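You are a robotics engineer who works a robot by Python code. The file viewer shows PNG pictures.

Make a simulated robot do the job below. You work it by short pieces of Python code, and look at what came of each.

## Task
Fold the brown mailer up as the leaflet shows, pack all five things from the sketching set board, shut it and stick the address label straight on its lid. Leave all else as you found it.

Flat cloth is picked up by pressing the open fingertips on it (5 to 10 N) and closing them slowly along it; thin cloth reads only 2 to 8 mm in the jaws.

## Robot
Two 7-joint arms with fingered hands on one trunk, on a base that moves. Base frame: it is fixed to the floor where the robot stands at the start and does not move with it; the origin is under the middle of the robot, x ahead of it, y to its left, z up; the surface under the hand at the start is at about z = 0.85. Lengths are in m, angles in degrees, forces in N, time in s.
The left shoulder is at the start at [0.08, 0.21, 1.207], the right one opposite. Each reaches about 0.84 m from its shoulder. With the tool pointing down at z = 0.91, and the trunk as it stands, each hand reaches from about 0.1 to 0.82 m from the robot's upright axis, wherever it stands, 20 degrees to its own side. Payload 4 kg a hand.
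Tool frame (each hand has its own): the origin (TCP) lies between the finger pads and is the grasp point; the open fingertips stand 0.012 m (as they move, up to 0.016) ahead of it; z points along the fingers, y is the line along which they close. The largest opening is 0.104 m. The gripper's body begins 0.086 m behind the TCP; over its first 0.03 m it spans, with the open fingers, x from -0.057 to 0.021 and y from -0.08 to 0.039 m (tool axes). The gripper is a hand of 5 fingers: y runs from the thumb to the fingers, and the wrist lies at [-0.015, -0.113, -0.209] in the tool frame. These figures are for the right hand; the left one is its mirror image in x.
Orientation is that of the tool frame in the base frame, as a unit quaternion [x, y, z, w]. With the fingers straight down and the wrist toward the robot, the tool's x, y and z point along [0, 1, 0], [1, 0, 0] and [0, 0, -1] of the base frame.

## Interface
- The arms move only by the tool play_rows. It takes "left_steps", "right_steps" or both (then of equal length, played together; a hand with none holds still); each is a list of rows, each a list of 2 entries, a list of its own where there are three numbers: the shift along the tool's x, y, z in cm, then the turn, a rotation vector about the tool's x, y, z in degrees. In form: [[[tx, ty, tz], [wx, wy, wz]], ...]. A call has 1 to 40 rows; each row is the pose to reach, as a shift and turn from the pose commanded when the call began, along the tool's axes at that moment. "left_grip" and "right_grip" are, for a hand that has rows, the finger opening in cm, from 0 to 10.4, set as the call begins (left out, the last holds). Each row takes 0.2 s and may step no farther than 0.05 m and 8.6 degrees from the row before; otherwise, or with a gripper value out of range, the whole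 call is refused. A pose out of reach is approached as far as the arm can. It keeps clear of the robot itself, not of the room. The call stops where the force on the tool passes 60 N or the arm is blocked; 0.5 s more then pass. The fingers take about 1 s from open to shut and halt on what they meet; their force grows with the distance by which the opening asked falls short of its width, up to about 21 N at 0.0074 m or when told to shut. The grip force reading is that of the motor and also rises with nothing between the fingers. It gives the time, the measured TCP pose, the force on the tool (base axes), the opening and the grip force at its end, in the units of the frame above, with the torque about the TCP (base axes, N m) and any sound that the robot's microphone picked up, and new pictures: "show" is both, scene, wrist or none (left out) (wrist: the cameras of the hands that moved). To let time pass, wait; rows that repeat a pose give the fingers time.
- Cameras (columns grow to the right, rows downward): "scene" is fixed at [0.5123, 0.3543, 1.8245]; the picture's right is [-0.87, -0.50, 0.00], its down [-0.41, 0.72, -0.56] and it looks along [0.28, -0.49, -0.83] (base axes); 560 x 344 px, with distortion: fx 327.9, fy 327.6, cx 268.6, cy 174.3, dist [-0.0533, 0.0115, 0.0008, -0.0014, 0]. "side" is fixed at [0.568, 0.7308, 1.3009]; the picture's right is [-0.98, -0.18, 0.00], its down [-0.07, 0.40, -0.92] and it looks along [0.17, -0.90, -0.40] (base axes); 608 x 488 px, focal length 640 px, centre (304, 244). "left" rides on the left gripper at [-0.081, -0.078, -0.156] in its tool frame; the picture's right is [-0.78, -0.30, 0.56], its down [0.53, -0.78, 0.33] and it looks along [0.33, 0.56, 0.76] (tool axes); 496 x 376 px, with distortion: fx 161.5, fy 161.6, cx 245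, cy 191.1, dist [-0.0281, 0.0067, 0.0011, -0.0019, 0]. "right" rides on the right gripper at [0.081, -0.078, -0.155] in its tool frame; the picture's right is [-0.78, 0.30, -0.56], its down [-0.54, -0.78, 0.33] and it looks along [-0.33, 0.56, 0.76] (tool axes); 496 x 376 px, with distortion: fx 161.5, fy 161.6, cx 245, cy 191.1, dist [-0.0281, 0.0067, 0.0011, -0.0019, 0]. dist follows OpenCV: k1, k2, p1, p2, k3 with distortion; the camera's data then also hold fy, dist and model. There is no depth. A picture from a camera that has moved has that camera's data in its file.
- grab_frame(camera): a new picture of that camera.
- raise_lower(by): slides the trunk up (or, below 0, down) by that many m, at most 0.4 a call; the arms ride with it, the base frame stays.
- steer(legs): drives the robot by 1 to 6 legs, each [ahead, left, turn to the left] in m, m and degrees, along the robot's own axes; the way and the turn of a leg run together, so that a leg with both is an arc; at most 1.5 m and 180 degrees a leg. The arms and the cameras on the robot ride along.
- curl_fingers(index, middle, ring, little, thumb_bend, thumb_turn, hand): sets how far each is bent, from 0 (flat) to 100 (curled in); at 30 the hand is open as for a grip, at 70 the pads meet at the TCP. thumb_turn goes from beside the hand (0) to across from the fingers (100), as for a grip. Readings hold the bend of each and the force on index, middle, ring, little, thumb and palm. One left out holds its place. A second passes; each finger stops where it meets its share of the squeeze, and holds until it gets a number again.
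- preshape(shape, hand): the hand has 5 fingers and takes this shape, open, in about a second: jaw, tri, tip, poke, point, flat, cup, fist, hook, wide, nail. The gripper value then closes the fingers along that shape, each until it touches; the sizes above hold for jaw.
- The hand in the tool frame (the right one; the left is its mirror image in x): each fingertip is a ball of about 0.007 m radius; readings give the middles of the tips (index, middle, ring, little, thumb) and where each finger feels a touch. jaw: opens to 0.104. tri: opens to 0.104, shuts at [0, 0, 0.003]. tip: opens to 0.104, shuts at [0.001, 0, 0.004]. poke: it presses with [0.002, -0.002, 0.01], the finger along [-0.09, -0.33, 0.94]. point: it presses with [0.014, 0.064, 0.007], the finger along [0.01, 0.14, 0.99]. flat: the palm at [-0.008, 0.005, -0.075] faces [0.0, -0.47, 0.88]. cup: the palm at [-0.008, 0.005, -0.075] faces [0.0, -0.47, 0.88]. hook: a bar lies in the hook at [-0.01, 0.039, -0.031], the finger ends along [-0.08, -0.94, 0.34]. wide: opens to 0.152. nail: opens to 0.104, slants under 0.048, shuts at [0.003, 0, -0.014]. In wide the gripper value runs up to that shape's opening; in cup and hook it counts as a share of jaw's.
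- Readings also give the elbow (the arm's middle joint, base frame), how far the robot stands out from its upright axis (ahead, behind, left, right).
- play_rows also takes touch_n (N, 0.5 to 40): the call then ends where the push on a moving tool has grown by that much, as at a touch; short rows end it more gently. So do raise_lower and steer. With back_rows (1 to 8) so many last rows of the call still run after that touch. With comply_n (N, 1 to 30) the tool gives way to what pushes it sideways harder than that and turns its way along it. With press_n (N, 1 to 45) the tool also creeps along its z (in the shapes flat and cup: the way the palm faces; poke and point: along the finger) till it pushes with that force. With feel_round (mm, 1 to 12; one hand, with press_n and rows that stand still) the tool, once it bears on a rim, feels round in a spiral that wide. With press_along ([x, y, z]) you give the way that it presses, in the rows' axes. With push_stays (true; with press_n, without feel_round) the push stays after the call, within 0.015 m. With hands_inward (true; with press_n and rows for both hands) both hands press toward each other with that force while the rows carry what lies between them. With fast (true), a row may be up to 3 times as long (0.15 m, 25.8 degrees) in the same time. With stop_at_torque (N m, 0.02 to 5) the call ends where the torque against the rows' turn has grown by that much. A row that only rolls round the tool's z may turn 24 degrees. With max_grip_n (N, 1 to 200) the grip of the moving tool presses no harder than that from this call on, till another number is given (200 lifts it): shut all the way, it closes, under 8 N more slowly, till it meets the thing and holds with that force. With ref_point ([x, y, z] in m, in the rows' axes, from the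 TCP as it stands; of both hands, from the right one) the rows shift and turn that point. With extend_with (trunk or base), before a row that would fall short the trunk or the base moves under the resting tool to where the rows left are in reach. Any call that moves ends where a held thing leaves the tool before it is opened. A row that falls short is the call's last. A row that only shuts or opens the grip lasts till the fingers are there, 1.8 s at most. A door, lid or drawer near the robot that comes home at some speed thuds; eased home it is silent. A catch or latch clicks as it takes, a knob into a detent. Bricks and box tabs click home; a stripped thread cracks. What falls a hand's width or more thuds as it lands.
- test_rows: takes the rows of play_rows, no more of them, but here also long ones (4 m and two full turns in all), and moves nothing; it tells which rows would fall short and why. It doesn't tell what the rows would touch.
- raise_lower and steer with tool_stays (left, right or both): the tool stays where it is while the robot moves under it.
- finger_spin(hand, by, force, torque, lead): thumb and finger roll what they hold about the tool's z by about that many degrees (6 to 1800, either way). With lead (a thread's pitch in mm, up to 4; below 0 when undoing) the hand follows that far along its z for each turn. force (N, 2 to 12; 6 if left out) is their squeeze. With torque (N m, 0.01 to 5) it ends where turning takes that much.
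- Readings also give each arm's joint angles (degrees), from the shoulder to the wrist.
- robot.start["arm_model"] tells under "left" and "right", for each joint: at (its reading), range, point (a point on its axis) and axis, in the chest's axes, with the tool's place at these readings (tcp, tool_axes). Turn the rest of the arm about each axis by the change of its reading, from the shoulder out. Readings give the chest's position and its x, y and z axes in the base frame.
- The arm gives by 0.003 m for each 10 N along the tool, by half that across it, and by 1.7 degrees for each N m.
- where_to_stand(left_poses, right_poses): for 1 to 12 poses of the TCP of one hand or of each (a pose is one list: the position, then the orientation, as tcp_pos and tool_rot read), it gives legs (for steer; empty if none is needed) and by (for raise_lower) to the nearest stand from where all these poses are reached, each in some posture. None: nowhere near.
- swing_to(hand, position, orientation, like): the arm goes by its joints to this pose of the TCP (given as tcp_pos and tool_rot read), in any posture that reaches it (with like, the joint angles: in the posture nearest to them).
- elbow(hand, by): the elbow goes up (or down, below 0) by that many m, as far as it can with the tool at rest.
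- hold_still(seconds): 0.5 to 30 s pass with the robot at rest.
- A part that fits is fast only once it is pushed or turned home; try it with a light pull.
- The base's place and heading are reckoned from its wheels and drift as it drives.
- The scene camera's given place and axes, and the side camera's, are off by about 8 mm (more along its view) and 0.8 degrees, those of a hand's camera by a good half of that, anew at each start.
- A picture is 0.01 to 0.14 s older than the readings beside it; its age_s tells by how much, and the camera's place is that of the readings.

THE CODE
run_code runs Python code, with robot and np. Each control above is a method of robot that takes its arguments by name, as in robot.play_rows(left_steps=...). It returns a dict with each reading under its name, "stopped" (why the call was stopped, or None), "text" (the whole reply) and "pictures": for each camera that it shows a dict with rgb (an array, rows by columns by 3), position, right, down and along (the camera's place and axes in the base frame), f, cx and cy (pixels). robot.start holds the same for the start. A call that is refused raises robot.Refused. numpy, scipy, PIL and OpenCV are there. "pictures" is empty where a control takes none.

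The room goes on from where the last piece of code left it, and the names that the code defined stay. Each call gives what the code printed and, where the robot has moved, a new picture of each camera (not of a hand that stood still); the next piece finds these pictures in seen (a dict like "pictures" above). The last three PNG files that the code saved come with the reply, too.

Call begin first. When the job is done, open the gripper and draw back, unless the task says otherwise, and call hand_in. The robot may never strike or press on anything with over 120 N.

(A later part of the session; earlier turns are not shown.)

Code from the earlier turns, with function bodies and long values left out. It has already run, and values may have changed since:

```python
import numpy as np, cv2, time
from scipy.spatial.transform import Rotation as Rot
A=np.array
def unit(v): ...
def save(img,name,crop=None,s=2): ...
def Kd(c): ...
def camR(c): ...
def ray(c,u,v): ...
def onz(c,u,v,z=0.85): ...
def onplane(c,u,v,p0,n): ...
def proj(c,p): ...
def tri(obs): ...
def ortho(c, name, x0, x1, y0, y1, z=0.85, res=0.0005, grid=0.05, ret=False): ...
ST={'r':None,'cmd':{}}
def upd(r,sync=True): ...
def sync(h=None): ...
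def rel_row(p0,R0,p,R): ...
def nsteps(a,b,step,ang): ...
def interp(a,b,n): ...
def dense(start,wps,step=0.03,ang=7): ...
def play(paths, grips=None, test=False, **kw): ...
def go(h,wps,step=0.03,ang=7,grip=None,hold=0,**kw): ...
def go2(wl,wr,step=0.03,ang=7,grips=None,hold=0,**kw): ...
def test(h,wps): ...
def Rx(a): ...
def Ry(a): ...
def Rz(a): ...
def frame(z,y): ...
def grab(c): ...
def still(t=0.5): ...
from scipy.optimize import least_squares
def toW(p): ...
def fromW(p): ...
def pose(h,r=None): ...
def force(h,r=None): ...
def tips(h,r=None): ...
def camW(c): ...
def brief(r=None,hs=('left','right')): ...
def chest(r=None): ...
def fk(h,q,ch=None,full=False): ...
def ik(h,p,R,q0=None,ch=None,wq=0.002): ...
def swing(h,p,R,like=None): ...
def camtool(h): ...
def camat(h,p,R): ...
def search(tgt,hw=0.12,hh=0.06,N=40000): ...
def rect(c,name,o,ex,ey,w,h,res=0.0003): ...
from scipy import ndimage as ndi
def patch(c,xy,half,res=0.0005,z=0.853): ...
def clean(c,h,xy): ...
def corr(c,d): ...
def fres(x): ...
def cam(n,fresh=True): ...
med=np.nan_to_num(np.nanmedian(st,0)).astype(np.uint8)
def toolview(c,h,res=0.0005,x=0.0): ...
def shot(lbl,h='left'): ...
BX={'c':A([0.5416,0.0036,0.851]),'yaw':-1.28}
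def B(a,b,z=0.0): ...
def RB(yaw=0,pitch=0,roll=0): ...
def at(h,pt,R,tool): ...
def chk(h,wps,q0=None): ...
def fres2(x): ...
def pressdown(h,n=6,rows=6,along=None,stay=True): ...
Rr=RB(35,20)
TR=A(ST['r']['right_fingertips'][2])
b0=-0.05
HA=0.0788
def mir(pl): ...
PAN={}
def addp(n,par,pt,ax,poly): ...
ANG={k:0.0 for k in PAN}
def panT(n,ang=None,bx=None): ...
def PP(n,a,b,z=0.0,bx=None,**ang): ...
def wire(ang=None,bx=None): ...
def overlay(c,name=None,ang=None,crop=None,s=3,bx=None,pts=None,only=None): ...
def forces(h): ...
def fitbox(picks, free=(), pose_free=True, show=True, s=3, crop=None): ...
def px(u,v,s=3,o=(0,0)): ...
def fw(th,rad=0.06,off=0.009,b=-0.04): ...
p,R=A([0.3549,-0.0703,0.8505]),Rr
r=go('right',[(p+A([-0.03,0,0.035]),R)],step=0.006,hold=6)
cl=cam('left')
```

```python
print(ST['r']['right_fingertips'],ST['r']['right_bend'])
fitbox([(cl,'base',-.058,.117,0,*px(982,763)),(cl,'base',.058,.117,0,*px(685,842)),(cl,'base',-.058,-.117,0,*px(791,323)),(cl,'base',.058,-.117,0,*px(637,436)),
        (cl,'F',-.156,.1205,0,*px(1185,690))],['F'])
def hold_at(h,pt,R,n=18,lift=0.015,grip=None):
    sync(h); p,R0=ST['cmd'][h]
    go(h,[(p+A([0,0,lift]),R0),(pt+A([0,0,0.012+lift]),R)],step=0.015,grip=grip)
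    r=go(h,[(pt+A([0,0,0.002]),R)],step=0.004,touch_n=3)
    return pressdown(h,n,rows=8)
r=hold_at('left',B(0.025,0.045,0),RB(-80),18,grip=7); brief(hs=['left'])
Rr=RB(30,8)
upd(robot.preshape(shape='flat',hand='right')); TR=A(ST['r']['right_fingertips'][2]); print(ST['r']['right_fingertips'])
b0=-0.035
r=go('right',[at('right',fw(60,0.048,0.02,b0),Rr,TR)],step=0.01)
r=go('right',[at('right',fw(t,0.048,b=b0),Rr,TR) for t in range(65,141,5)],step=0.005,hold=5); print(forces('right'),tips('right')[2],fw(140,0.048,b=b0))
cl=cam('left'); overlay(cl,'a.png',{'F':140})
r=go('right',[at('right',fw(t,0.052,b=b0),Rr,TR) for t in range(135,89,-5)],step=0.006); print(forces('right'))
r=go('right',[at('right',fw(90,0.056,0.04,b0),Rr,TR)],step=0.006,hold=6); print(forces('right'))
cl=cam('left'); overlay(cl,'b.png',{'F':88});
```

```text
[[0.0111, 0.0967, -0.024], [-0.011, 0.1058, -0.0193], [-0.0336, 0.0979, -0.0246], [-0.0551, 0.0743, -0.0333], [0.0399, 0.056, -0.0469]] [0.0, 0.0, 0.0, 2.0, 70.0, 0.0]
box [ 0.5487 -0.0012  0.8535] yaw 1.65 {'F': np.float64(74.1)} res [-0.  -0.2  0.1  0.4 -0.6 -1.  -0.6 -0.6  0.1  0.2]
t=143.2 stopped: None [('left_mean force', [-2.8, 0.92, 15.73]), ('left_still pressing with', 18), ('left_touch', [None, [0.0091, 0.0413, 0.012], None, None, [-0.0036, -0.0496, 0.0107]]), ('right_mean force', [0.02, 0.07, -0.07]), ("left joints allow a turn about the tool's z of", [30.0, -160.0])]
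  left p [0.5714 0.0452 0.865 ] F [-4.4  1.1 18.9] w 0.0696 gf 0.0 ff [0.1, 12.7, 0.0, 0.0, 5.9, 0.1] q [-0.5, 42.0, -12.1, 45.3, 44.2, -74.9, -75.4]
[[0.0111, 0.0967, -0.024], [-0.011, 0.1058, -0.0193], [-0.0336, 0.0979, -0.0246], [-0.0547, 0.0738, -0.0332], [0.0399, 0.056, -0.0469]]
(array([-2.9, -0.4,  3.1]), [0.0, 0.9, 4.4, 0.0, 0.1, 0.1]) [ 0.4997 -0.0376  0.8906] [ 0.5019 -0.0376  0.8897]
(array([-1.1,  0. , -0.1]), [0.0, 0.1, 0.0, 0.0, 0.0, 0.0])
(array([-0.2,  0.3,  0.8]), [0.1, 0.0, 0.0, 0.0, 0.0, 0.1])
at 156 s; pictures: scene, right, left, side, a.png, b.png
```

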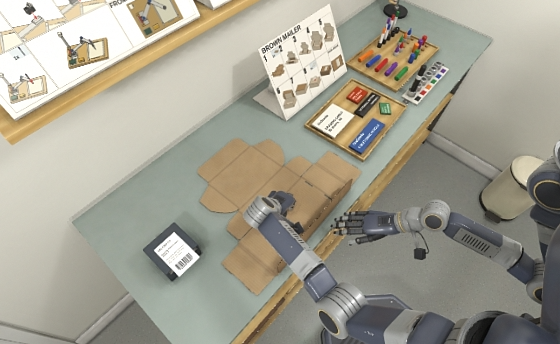

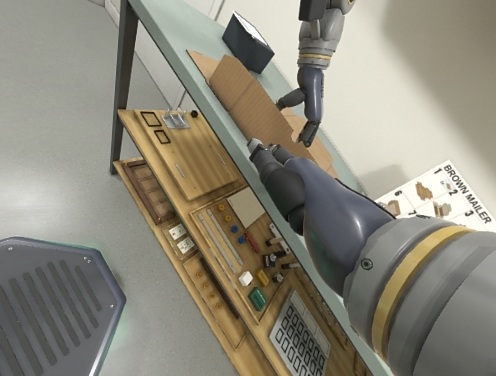

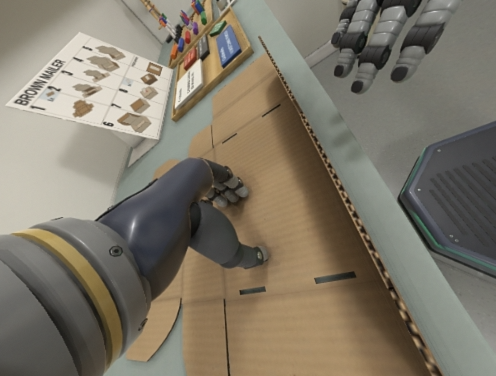

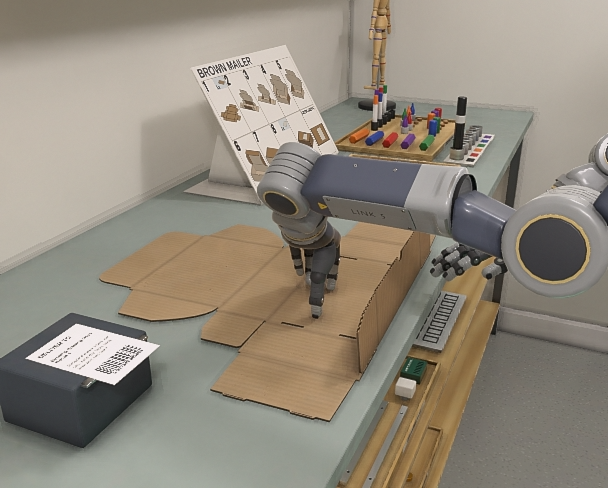

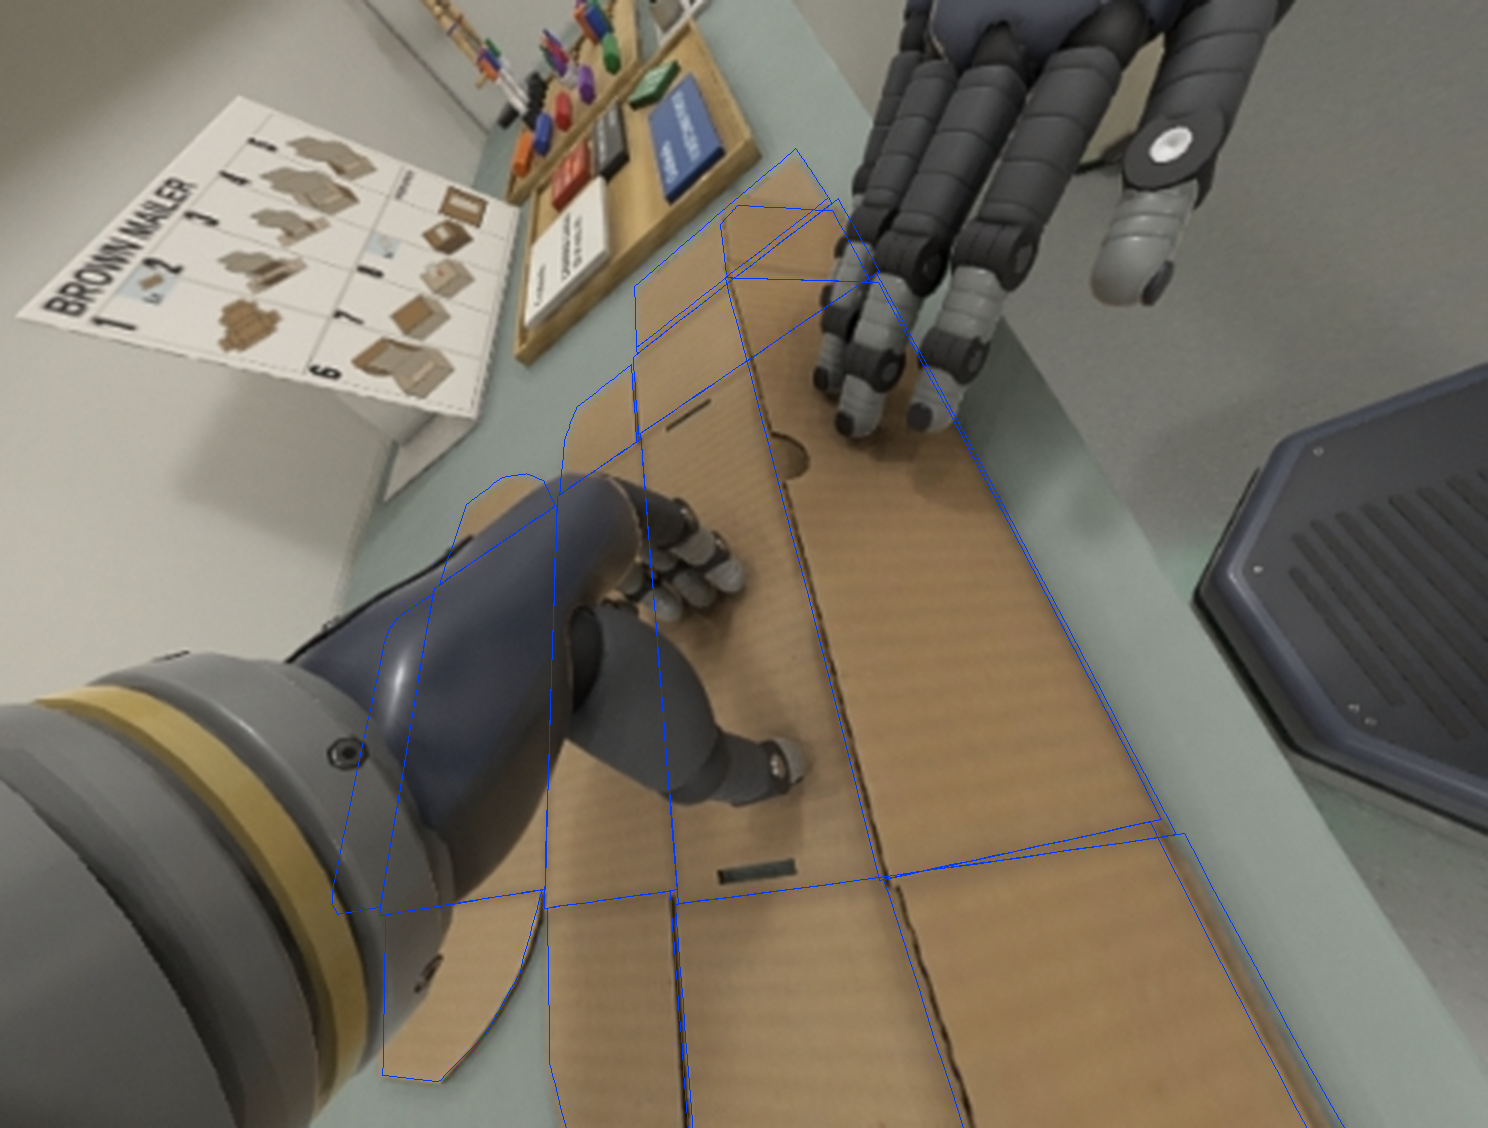

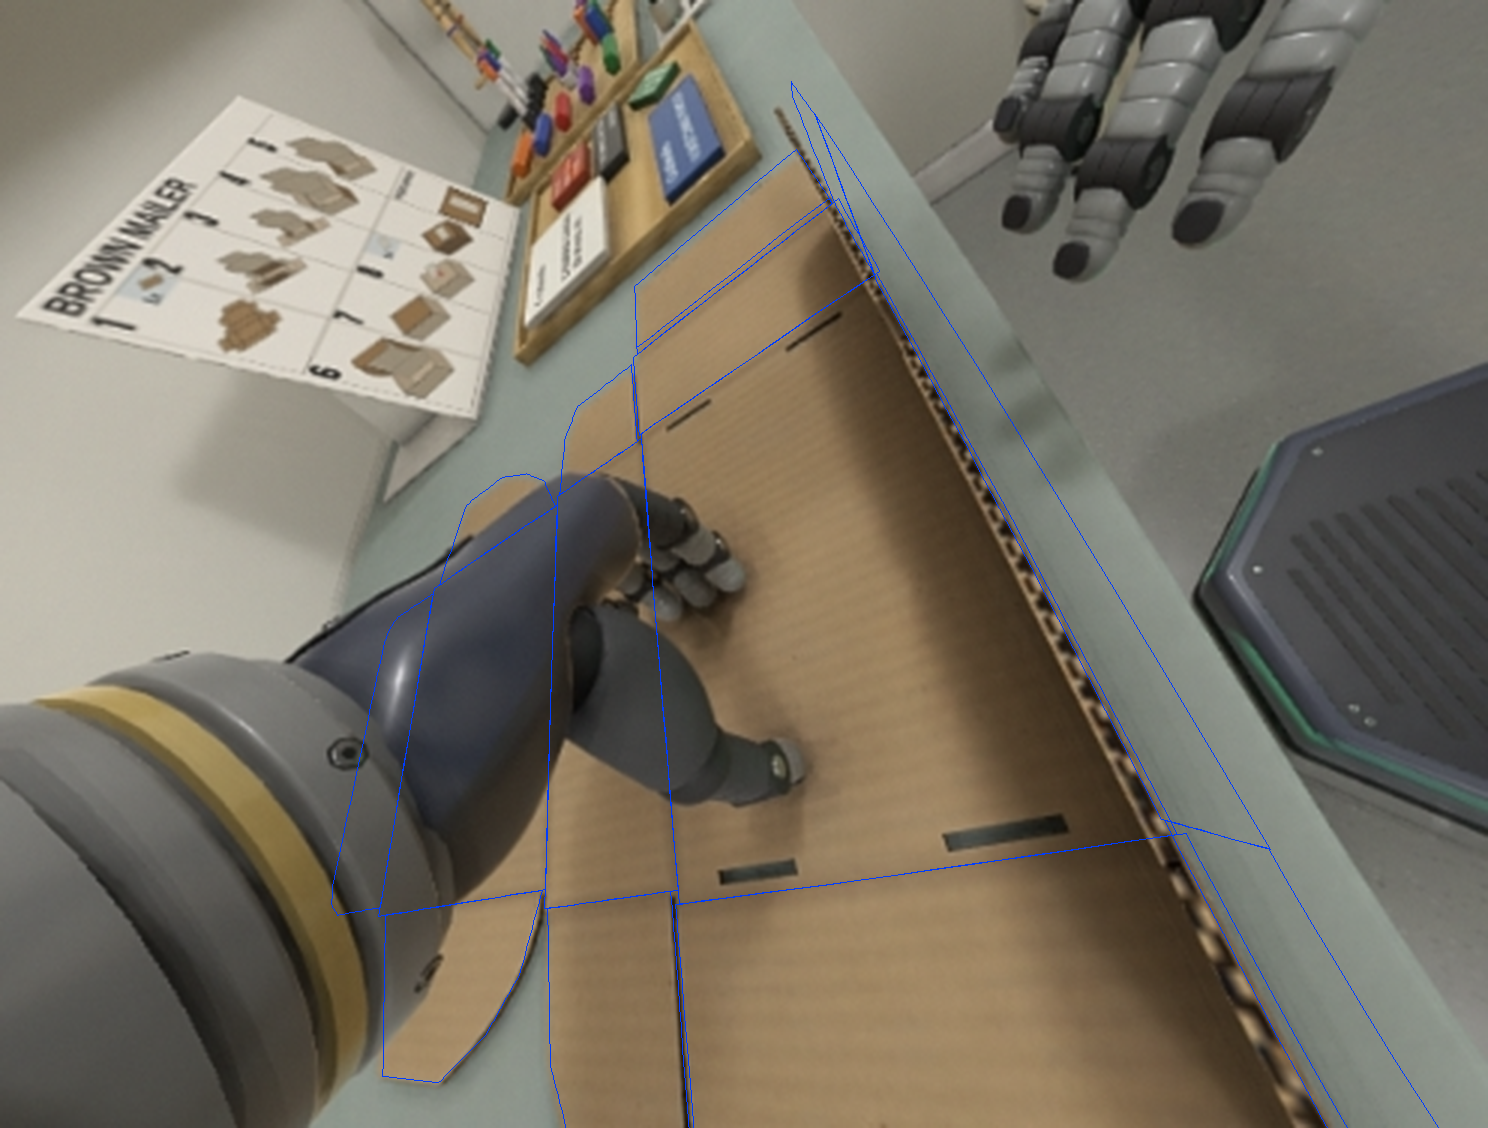

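```python
fitbox([(cl,'base',-.058,.117,0,*px(1066,823)),(cl,'base',.058,.117,0,*px(719,877)),(cl,'base',-.058,-.117,0,*px(840,316)),(cl,'base',.058,-.117,0,*px(667,429)),
        (cl,'F',-.156,.1205,0,*px(1160,862))],['F'])
r=still(20)
cl=cam('left'); overlay(cl,'b.png');
```

```text
box [ 0.5507 -0.0007  0.8535] yaw 1.95 {'F': np.float64(95.7)} res [-0.1 -0.8 -0.1  0.6 -0.7 -2.  -1.  -0.5  0.1  0.6]
at 176 s; pictures: scene, side, b.png
```

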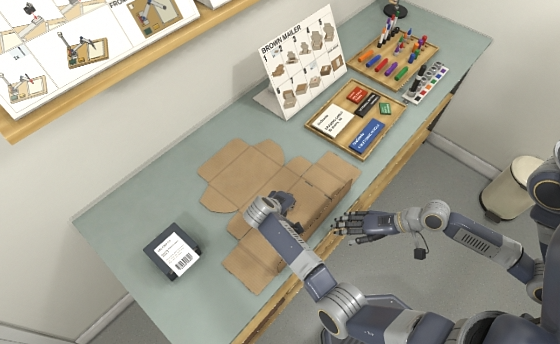

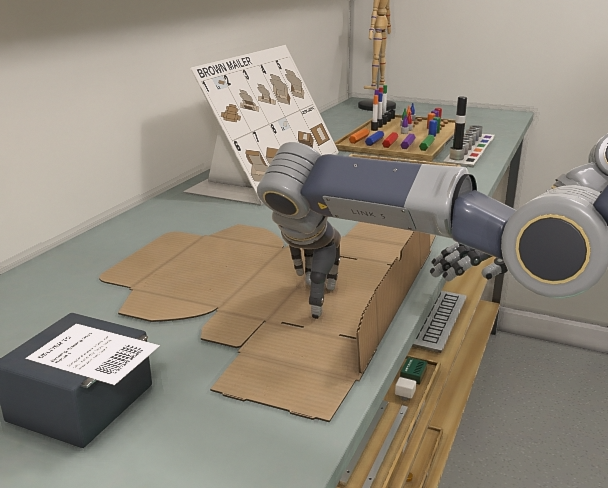

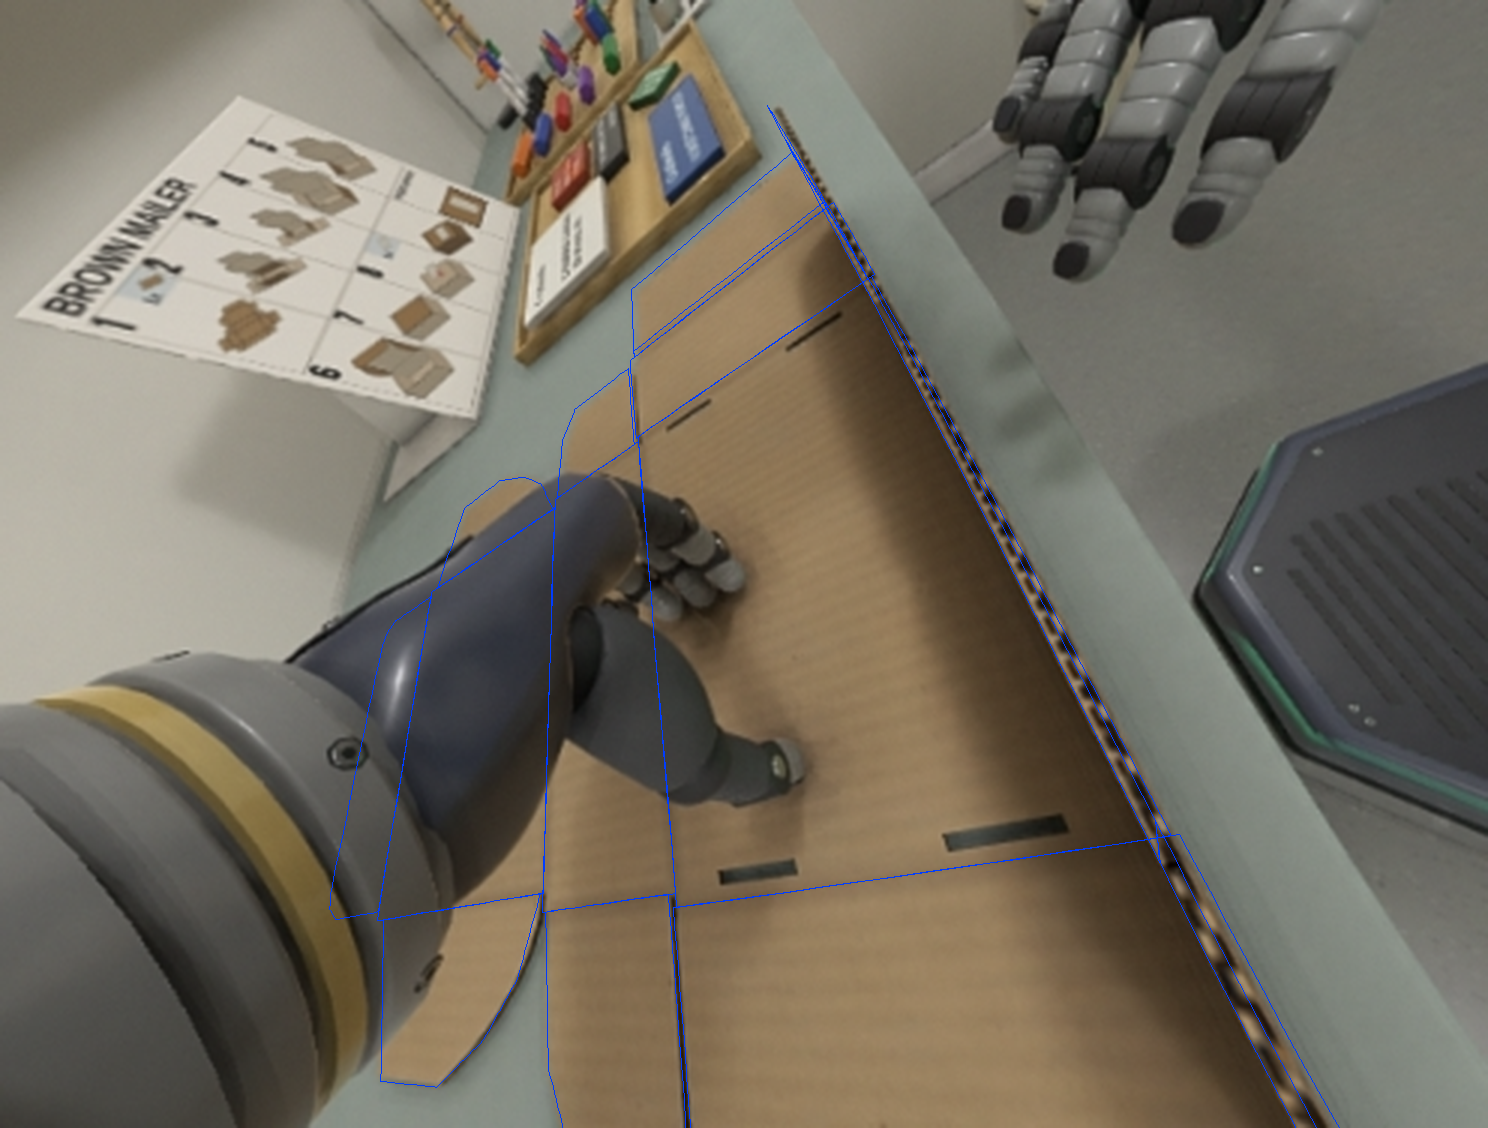

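```python
sync('right'); p,R=ST['cmd']['right']
Rr=RB(5,10)
r=go('right',[(p+A([-0.02,-0.04,0.09]),R)],step=0.02)
upd(robot.preshape(shape='jaw',hand='right')); r=still(0.5); print(r['right_fingertips'],r['right_grip_width'])
TM=A(r['right_fingertips'][1])
def fin(th,rad=0.055,b=-0.075,off=0.008): return PP('F',-HA-rad,b,off,F=th)
wps=[at('right',fin(96,0.11,off=0.018),Rr,TM),at('right',fin(96,0.058,off=0.018),Rr,TM)]
chk('right',wps+[at('right',fin(50),Rr,TM)])
r=go('right',wps[:1],step=0.02); r=go('right',wps[1:],step=0.01,touch_n=3); brief(hs=['right'])
r=go('right',[at('right',fin(t),Rr,TM) for t in range(95,69,-5)],step=0.005,hold=4); print(forces('right'),r['right_mean force'])
cl=cam('left'); overlay(cl,'a.png',{'F':70},crop=(230,0,496,376),s=2)
r=go('right',[at('right',fin(96,0.058,off=0.018),Rr,TM)],step=0.005,hold=4); print(forces('right'))
cl=cam('left'); overlay(cl,'b.png',crop=(230,0,496,376),s=3);
```

```text
[[0.0063, 0.058, 0.0025], [-0.0112, 0.0587, 0.0044], [-0.0282, 0.0604, -0.0002], [-0.0438, 0.0566, -0.0195], [-0.0004, -0.0606, 0.0007]] 0.0975
right [ 0.446 -0.073  0.953] err 0.0000 0.0 [  1.  -0. -26. 113. -14. -68.  18.] elbow [ 0.06 -0.22  1.01] wrist [ 0.3  -0.11  1.14]
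right [ 0.44  -0.073  0.902] err 0.0000 0.0 [  1.  -6. -25. 107. -16. -56.  18.] elbow [ 0.03 -0.22  1.01] wrist [ 0.3  -0.11  1.09]
right [ 0.387 -0.075  0.894] err 0.0000 0.0 [ -0. -18. -24. 113. -21. -52.  19.] elbow [-0.03 -0.22  1.02] wrist [ 0.24 -0.11  1.08]
t=183.5 stopped: None [('left_still pressing with', 18), ('left_touch', [[-0.0092, 0.0432, 0.0117], [0.0088, 0.0413, 0.0122], None, None, [-0.0038, -0.0473, 0.0115]]), ("right joints allow a turn about the tool's z of", [80.0, -240.0])]
  right p [ 0.4398 -0.073   0.9027] F [-0.4 -0.1  0. ] w 0.098 gf 0.1 ff [0.0, 0.1, 0.1, 0.1, 0.1, 0.1] q [14.2, -7.5, -36.6, 107.2, -17.3, -55.7, 17.2]
(array([-0.5,  0.1, -0.1]), [0.6, 0.0, 0.0, 0.0, 0.1, 0.1]) [0.66, -0.23, -0.23]
(array([ 0. , -0.6, -0.6]), [0.0, 0.0, 0.1, 0.0, 0.1, 0.0])
at 189 s; pictures: scene, right, side, a.png, b.png
```

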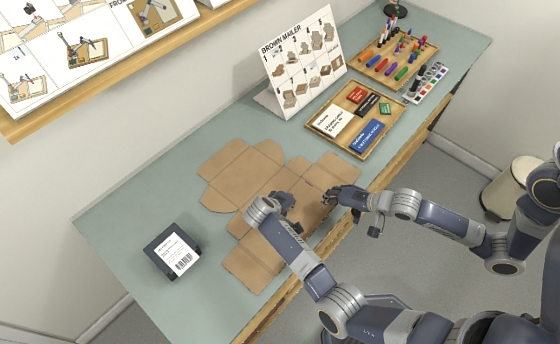

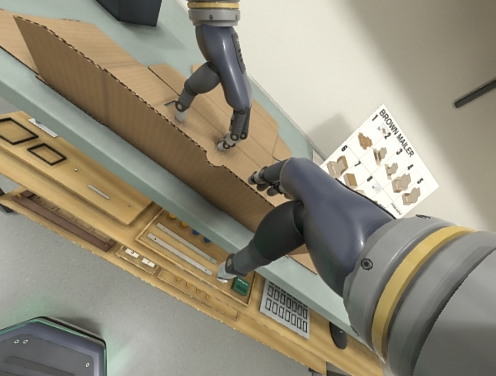

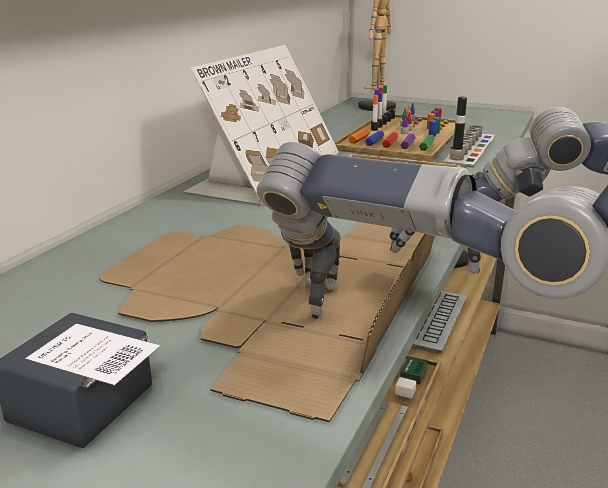

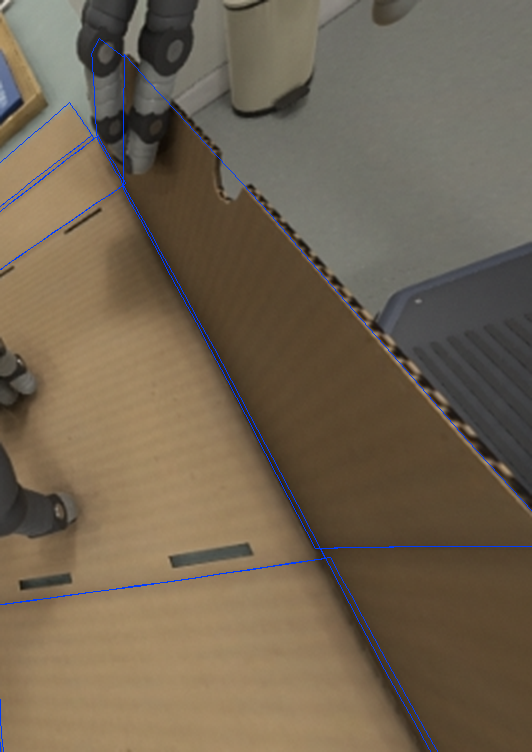

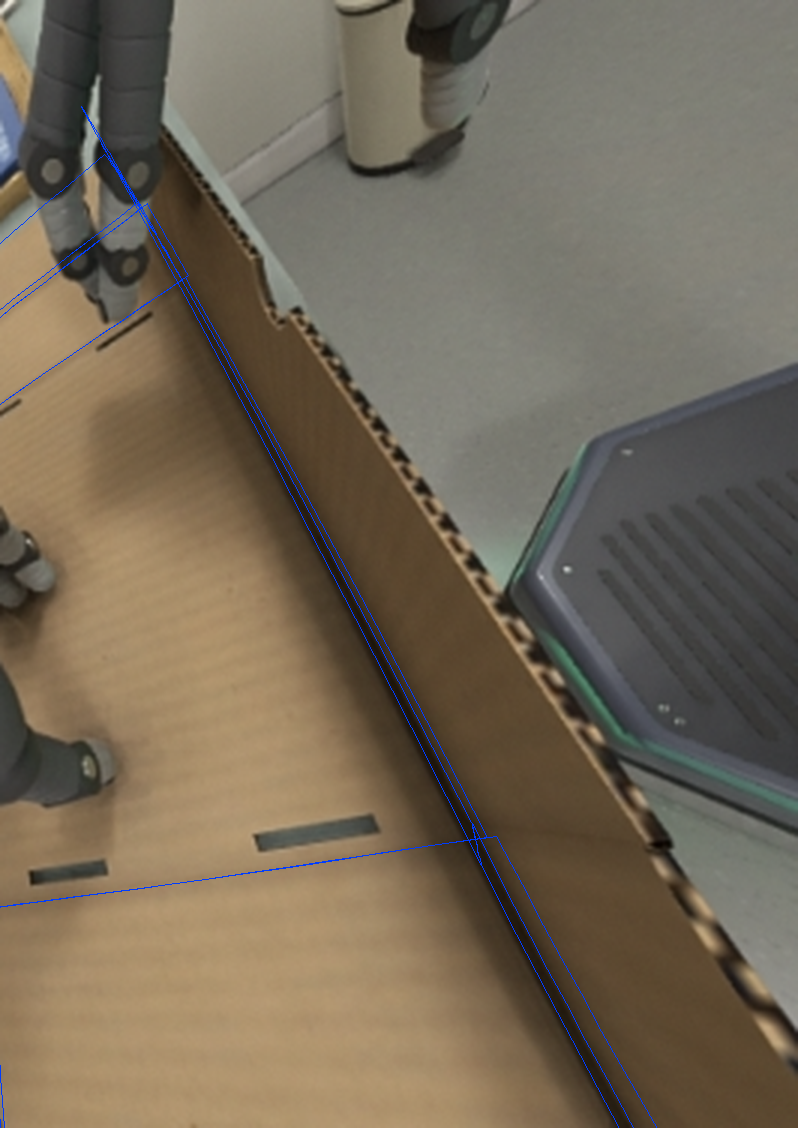

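```python
def fitF(u,v,c,o=(230,0),s=3): fitbox([(c,'F',-.156,.1205,0,*px(u,v,s,o))],['F'],pose_free=False)
fitF(650,845,cl)
def angF(c):
    # angle of the front wall from its top edge: darkest line test
    best=[]
    g=ndi.gaussian_filter(c['rgb'].astype(float).sum(2),0.5)
    for th in np.arange(60,120,0.5):
        pts=A([PP('F',-.156,b,-0.0015,F=th) for b in np.linspace(0.03,0.115,120)])
        uv=proj(c,pts); val=ndi.map_coordinates(g,[uv[:,1],uv[:,0]],order=1)
        best.append((np.abs(np.diff(val)).mean(),th))
    return max(best)[1]
print(angF(cl))
TT=A(ST['r']['right_fingertips'][4])
def fout(th,rad=0.055,b=-0.075,off=0.0105): return PP('F',-HA-rad,b,-off,F=th)
for tmax in (95,105):
    r=go('right',[at('right',fout(75),Rr,TT)],step=0.01)
    r=go('right',[at('right',fout(t),Rr,TT) for t in range(80,tmax+1,5)],step=0.005,hold=4); a1=angF(cam('left')); f=forces('right')
    r=go('right',[at('right',fout(72),Rr,TT)],step=0.005,hold=4); a2=angF(cam('left')); print(tmax,a1,f,'->',a2)
    if a2>86: break
```

```text
box [ 0.5507 -0.0007  0.8535] yaw 1.95 {'F': np.float64(83.0)} res [0.  0.1]
83.5
95 104.0 (array([-1. , -0.2,  0.3]), [0.0, 0.0, 0.0, 0.0, 1.2, 0.0]) -> 95.0
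at 196 s; pictures: scene, right, side
```

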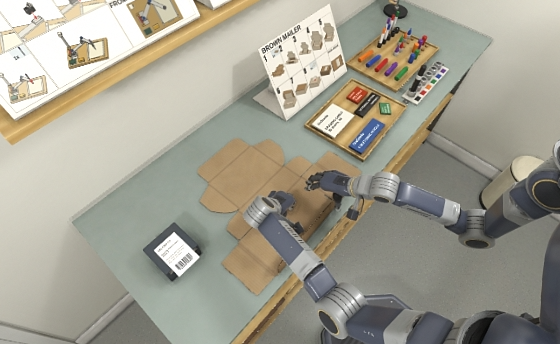

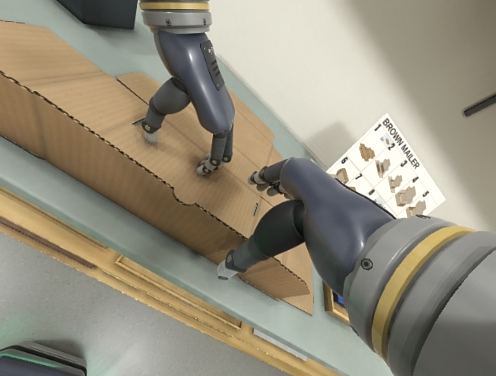

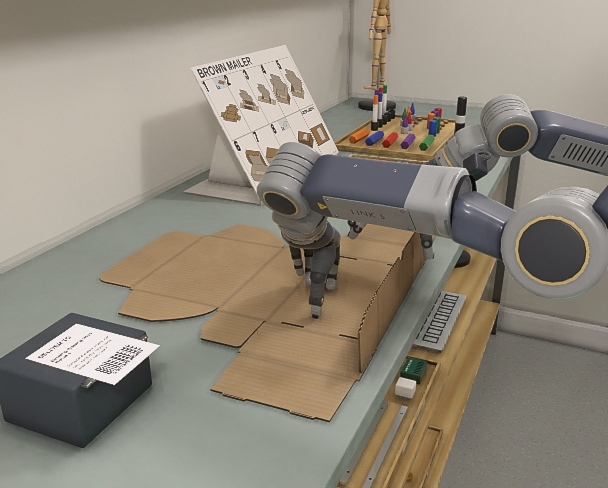

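```python
ANG['F']=95
sync(); p,R=ST['cmd']['right']
r=go('right',[(p+A([0,0,0.07]),R),(A([0.52,-0.30,1.0]),RB(30,0))],step=0.025)
sync('left'); p,R=ST['cmd']['left']
r=go('left',[(p+A([0,0,0.02]),R)],step=0.01)
Rl=RB(0,0)
g=PP('F',-HA-0.052,0.045,-0.0015,F=93)
chk('left',[(g+A([0,0,0.07]),Rl),(g,Rl),(g+A([-0.07,0,0]),Rl)])
r=go('left',[(p+A([0,0,0.12]),R),(g+A([0,0,0.07]),Rl)],step=0.025,grip=4.0)
r=go('left',[(g,Rl)],step=0.01,touch_n=3); brief()
robot.play_rows(left_steps=[[[0,0,0],[0,0,0]]]*5,left_grip=0,max_grip_n=10); r=still(0.5); brief(hs=['left']); print(tips('left'))
overlay(cam('side'),'b.png',crop=(90,150,520,440));
```

```text
left [0.473 0.042 0.974] err 0.0000 0.0 [-18.  18. -14. 103. -15. -89.  30.] elbow [0.15 0.19 1.02] wrist [0.36 0.05 1.18]
left [0.473 0.042 0.904] err 0.0000 0.0 [-12.  11. -19.  96. -17. -75.  34.] elbow [0.12 0.21 1.01] wrist [0.36 0.05 1.11]
left [0.403 0.042 0.904] err 0.0000 0.0 [-15.  -0. -22. 107. -23. -77.  38.] elbow [0.06 0.22 1.01] wrist [0.29 0.05 1.11]
t=208.3 stopped: None [("left joints allow a turn about the tool's z of", [210.0, -150.0])]
  left p [0.4701 0.0426 0.896 ] F [ 0.6  1.1 -0.5] w 0.0386 gf 0.1 ff [0.0, 0.0, 0.0, 0.0, 0.0, 0.0] q [-16.0, 10.3, -15.5, 95.5, -17.7, -74.9, 33.9]
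  right p [ 0.5216 -0.2999  0.9988] F [ 0.   0.4 -0.3] w 0.1017 gf 0.1 ff [0.0, 0.1, 0.0, 0.0, 0.0, 0.1] q [43.0, 33.7, -25.9, 89.4, 41.2, -91.2, -38.2]
t=211.4 stopped: None [('left_mean force', [-0.37, -0.27, 0.18]), ('left_touch', [[-0.0061, -0.0001, 0.0048], [0.0099, -0.0009, 0.0025], [0.027, -0.0016, 0.0004], [0.043, -0.0027, -0.0121], [0.0003, -0.0029, 0.0029]]), ('right_mean force', [0.24, 0.57, -0.41])]
  left p [0.4705 0.0425 0.8956] F [-0.   0.1 -0.2] w 0.0002 gf 9.8 ff [6.6, 0.9, 0.9, 1.5, 10.1, 0.1] q [-16.0, 10.3, -15.5, 95.4, -17.6, -74.8, 33.8]
[[0.4756 0.0369 0.8912]
 [0.4753 0.0538 0.8926]
 [0.4735 0.0705 0.8956]
 [0.4707 0.0861 0.9079]
 [0.4631 0.0424 0.8929]]
at 211 s; pictures: scene, right, left, side, b.png
```

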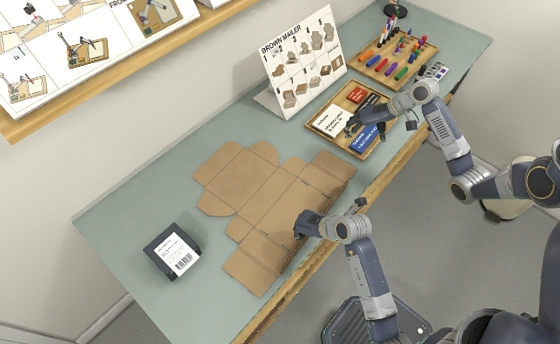

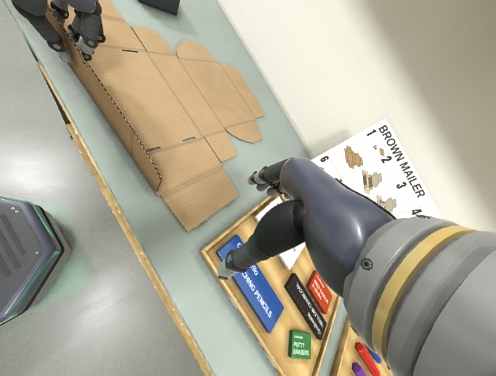

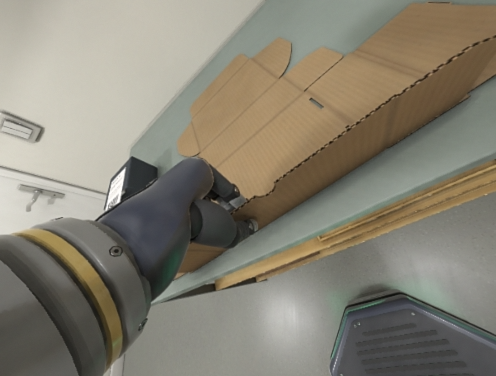

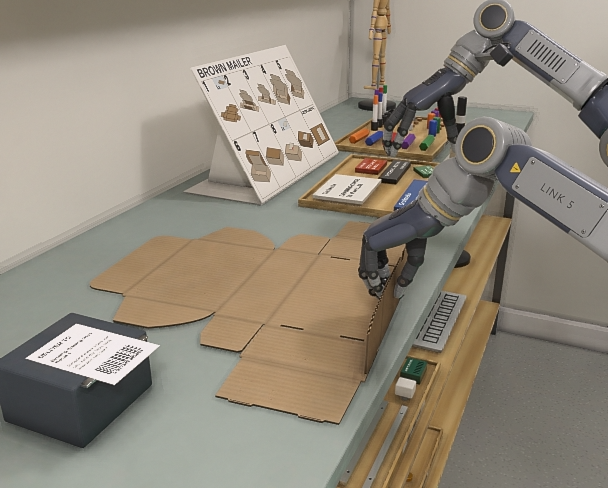

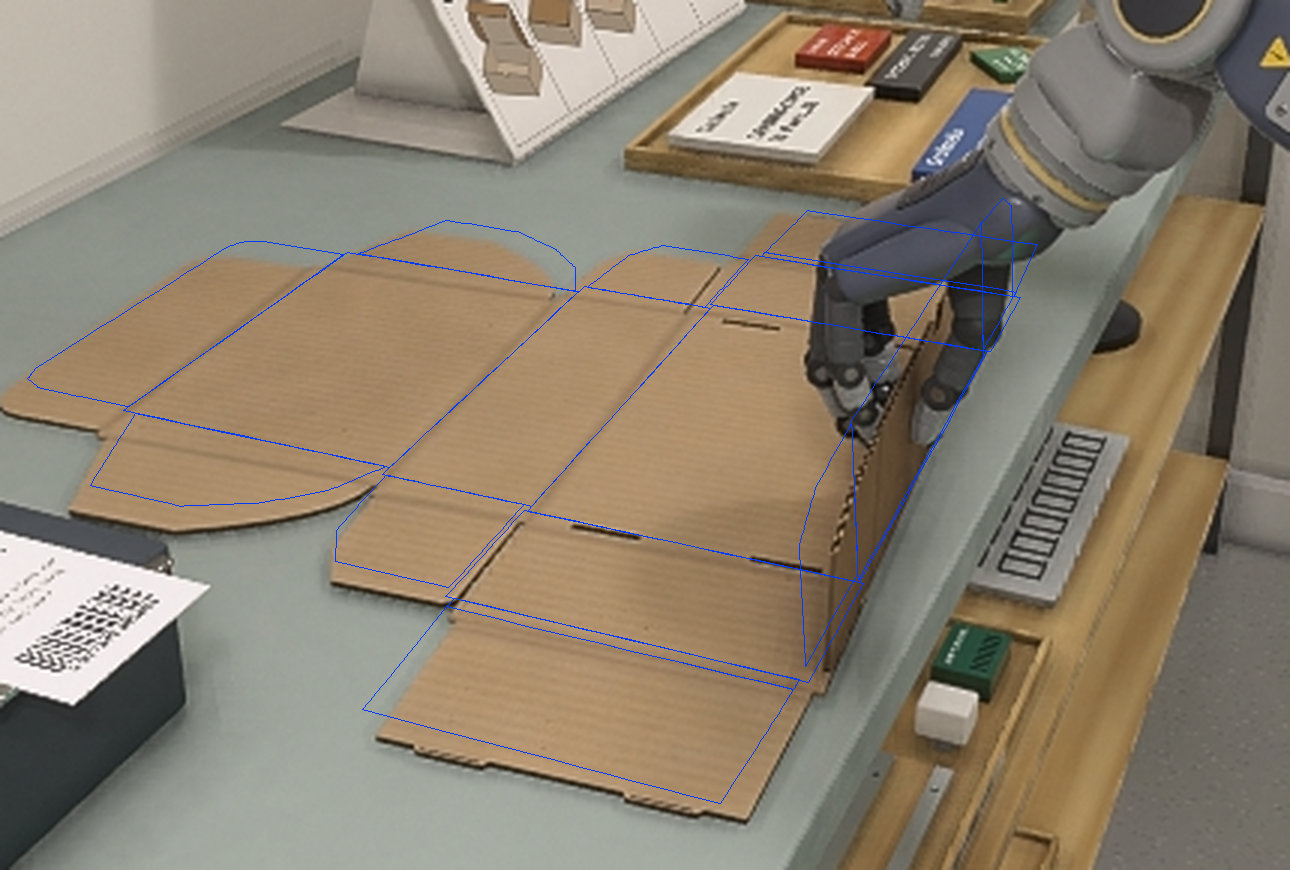

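```python
lib5=r'''
def freesync(h):
    p,R=pose(h); pc,Rc=ST['cmd'][h]; r=ST['r']
    if np.linalg.norm(r[h+'_ft_force'])<2.0 and (h+'_still pressing with') not in r:
        if np.linalg.norm(p-pc)>0.0028: pc=p
        if np.degrees(Rot.from_matrix(R.T@Rc).magnitude())>0.9: Rc=R
        ST['cmd'][h]=(pc,Rc)
def go(h,wps,step=0.03,ang=7,grip=None,hold=0,fs=True,**kw):
    if isinstance(wps,tuple): wps=[wps]
    if fs: freesync(h)
    pl=dense(ST['cmd'][h],wps,step,ang); pl+= [pl[-1]]*hold
    return play({h:pl},None if grip is None else {h:grip},**kw)
def setgrip(h,w,n=6,**kw):
    return play({h:[ST['cmd'][h]]*n},{h:w},**kw)
def tpatch(ab,half,res=0.0005):
    xs=np.arange(-half,half+1e-9,res); X,Y=np.meshgrid(ab[0]+xs,ab[1]+xs,indexing='ij')
    w=np.stack([X,Y,0*X],-1)@Rz(-1.28).T+A([0.5419,0.0036,0])
    im=cv2.remap(med,((0.32-w[...,1])/0.0004).astype(np.float32),((0.95-w[...,0])/0.0004).astype(np.float32),cv2.INTER_LINEAR).astype(np.float32)
    im[im[...,0]<60]=(100,100,90)
    im/=im.mean(); return np.dstack([ndi.gaussian_filter(im[...,k],1.5) for k in range(3)])
FB=[('base',a,b) for a in(-.042,.042) for b in(-.117,.117)]
for sd,sg in (('L',1),('R',-1)):
    FB+=[('I'+sd,.074,sg*.2846),('I'+sd,-.074,sg*.2846),('D'+sd,.278,sg*.181),('lid',.159,sg*.115),('lid',.308,sg*.11),('K'+sd,.145,sg*.19),('K'+sd,.081,sg*.199),('T',.375,sg*.1)]
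def flatok(n):
    while n!='base':
        if abs(ANG[n])>3: return False
        n=PAN[n][0]
    return True
def bpatch(c,ab,half,res=0.0005):
    xs=np.arange(-half,half+1e-9,res); X,Y=np.meshgrid(ab[0]+xs,ab[1]+xs,indexing='ij')
    w=np.stack([X.ravel(),Y.ravel(),0*X.ravel()],1)@Rz(BX['yaw']).T+BX['c']
    if ((w-c['position'])@c['along']).min()<0.02: return None
    uv=proj(c,w).astype(np.float32).reshape(X.shape+(2,)); H,Wd=c['rgb'].shape[:2]
    if uv.min()<1 or uv[...,0].max()>Wd-2 or uv[...,1].max()>H-2: return None
    im=cv2.remap(np.ascontiguousarray(c['rgb']),uv[...,0],uv[...,1],cv2.INTER_CUBIC).astype(np.float32); im/=im.mean()
    return np.dstack([ndi.gaussian_filter(im[...,k],1.5) for k in range(3)])
def autofit(cams,ms=(0.025,0.008,0.004)):
    for m in ms:
        src=[];dst=[]
        for c in cams:
            for n,a,b in FB:
                if not flatok(n): continue
                I=bpatch(c,(a,b),0.02+m)
                if I is None: continue
                T=tpatch((a,b),0.02); M=cv2.matchTemplate(I,T,cv2.TM_CCOEFF_NORMED); i,j=np.unravel_index(M.argmax(),M.shape)
                if M.max()<0.7 or min(i,j)==0 or max(i,j)==M.shape[0]-1: continue
                src.append((a,b)); dst.append(A([a,b])+(A([i,j])-(M.shape[0]-1)/2)*0.0005)
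        if len(src)<2: print('autofit: too few'); return
        src=A(src);dst=A(dst)
        f=lambda x:(src@Rz(x[2]*100)[:2,:2].T+x[:2]-dst).ravel()
        x=least_squares(f,np.zeros(3),loss='soft_l1',f_scale=0.002).x; x=least_squares(f,x,loss='cauchy',f_scale=0.001).x
        BX['c']=B(x[0],x[1]); BX['yaw']+=x[2]*100
    print('box',BX['c'],'yaw %.2f'%BX['yaw'],'n',len(src),'med err %.4f'%np.median(np.abs(f(x))))
'''
open('lib5.py','w').write(lib5); exec(lib5)
BX['yaw']=5.5; ANG['F']=90
autofit([cam('right'),cam('side')])
sync('left'); p,R=ST['cmd']['left']
gl=Rz(-BX['yaw'])@(p-BX['c']); dR=Rz(-BX['yaw'])
tc=A([0.478,0.0,0.8535])
r=go('left',[(tc+gl+A([0,0,0.001]),dR@R)],step=0.008,ang=1,hold=3); brief(hs=['left'])
BX['c']=tc.copy(); BX['yaw']=0
autofit([cam('right'),cam('side')])
```

```text
box [0.5524 0.0065 0.8535] yaw 4.93 n 28 med err 0.0006
t=213.9 stopped: None [('left_mean force', [0.0, -0.11, -0.13]), ('left_touch', [[-0.0059, 0.0014, 0.0048], [0.0102, -0.0009, 0.0032], [0.0273, -0.0032, 0.0003], None, [-0.0002, -0.0029, 0.0031]]), ('right_mean force', [-0.16, -0.23, 0.05]), ("left joints allow a turn about the tool's z of", [240.0, -70.0])]
  left p [0.3985 0.0442 0.896 ] F [-0.1  0.5  0.2] w 0.0002 gf 9.8 ff [8.2, 0.6, 0.6, 0.0, 9.5, 0.1] q [-17.5, -2.4, -17.3, 107.8, -20.1, -74.3, 31.8]
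box [0.4816 0.0071 0.8535] yaw 4.83 n 25 med err 0.0006
at 214 s; pictures: scene, left, side
```

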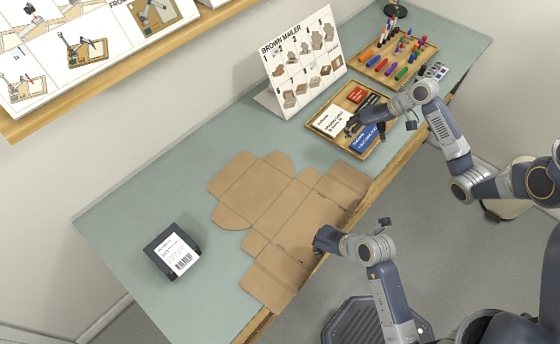

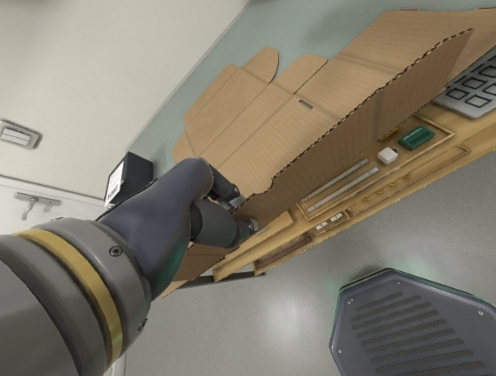

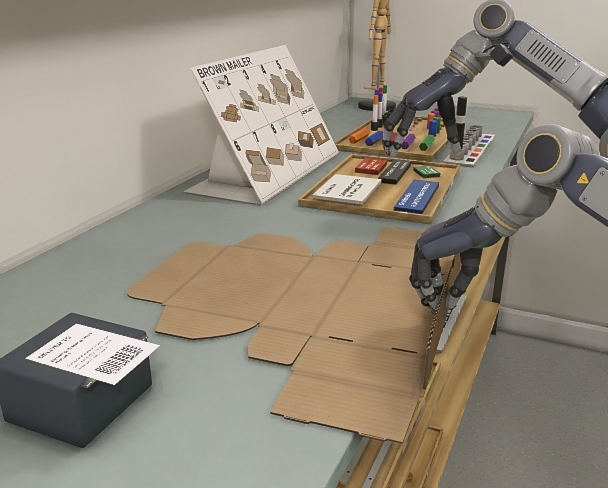

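```python
p,R=ST['cmd']['left']
r=go('left',[(p+A([0.0,0.018,0]),Rz(-5)@R)],step=0.004,ang=1,hold=3); brief(hs=['left'])
BX['yaw']=2; BX['c'][1]+=0.012
autofit([cam('right'),cam('side')])
p,R=ST['cmd']['left']; PL0=(p.copy(),R.copy())
r=go('left',[(p+A([-0.004,0,-0.007]),R)],step=0.002,hold=3); brief(hs=['left'])
overlay(cam('side'),'b.png',crop=(90,150,520,460));
```

```text
t=215.6 stopped: None [('left_mean force', [-0.11, -0.06, 0.1]), ('left_touch', [[-0.006, 0.0007, 0.005], [0.0098, -0.0007, 0.0028], [0.0269, -0.004, 0.0003], None, [0.0002, -0.0028, 0.003]]), ('right_mean force', [0.04, -0.25, 0.26]), ("left joints allow a turn about the tool's z of", [230.0, -70.0])]
  left p [0.3982 0.0624 0.8968] F [ 0.8 -0.1 -0.4] w 0.0002 gf 9.8 ff [8.4, 0.4, 0.3, 0.1, 9.3, 0.0] q [-14.9, -4.8, -14.0, 110.0, -14.4, -71.3, 20.9]
box [0.4784 0.0191 0.8535] yaw 1.11 n 25 med err 0.0006
t=217.3 stopped: None [('left_mean force', [-0.02, 1.32, 3.85]), ('left_touch', [[-0.0057, 0.0009, 0.0056], [0.0092, -0.0005, 0.0023], [0.0275, -0.0029, 0.0001], None, [0.0004, -0.0037, 0.0025]]), ('right_mean force', [0.2, 0.12, 0.24]), ("left joints allow a turn about the tool's z of", [230.0, -70.0])]
  left p [0.3951 0.0621 0.8922] F [0.4 0.6 4.1] w 0.0002 gf 9.9 ff [9.3, 0.4, 0.4, 0.0, 9.9, 0.0] q [-14.9, -5.8, -14.0, 109.8, -14.8, -70.0, 21.3]
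at 217 s; pictures: scene, left, side, b.png
```

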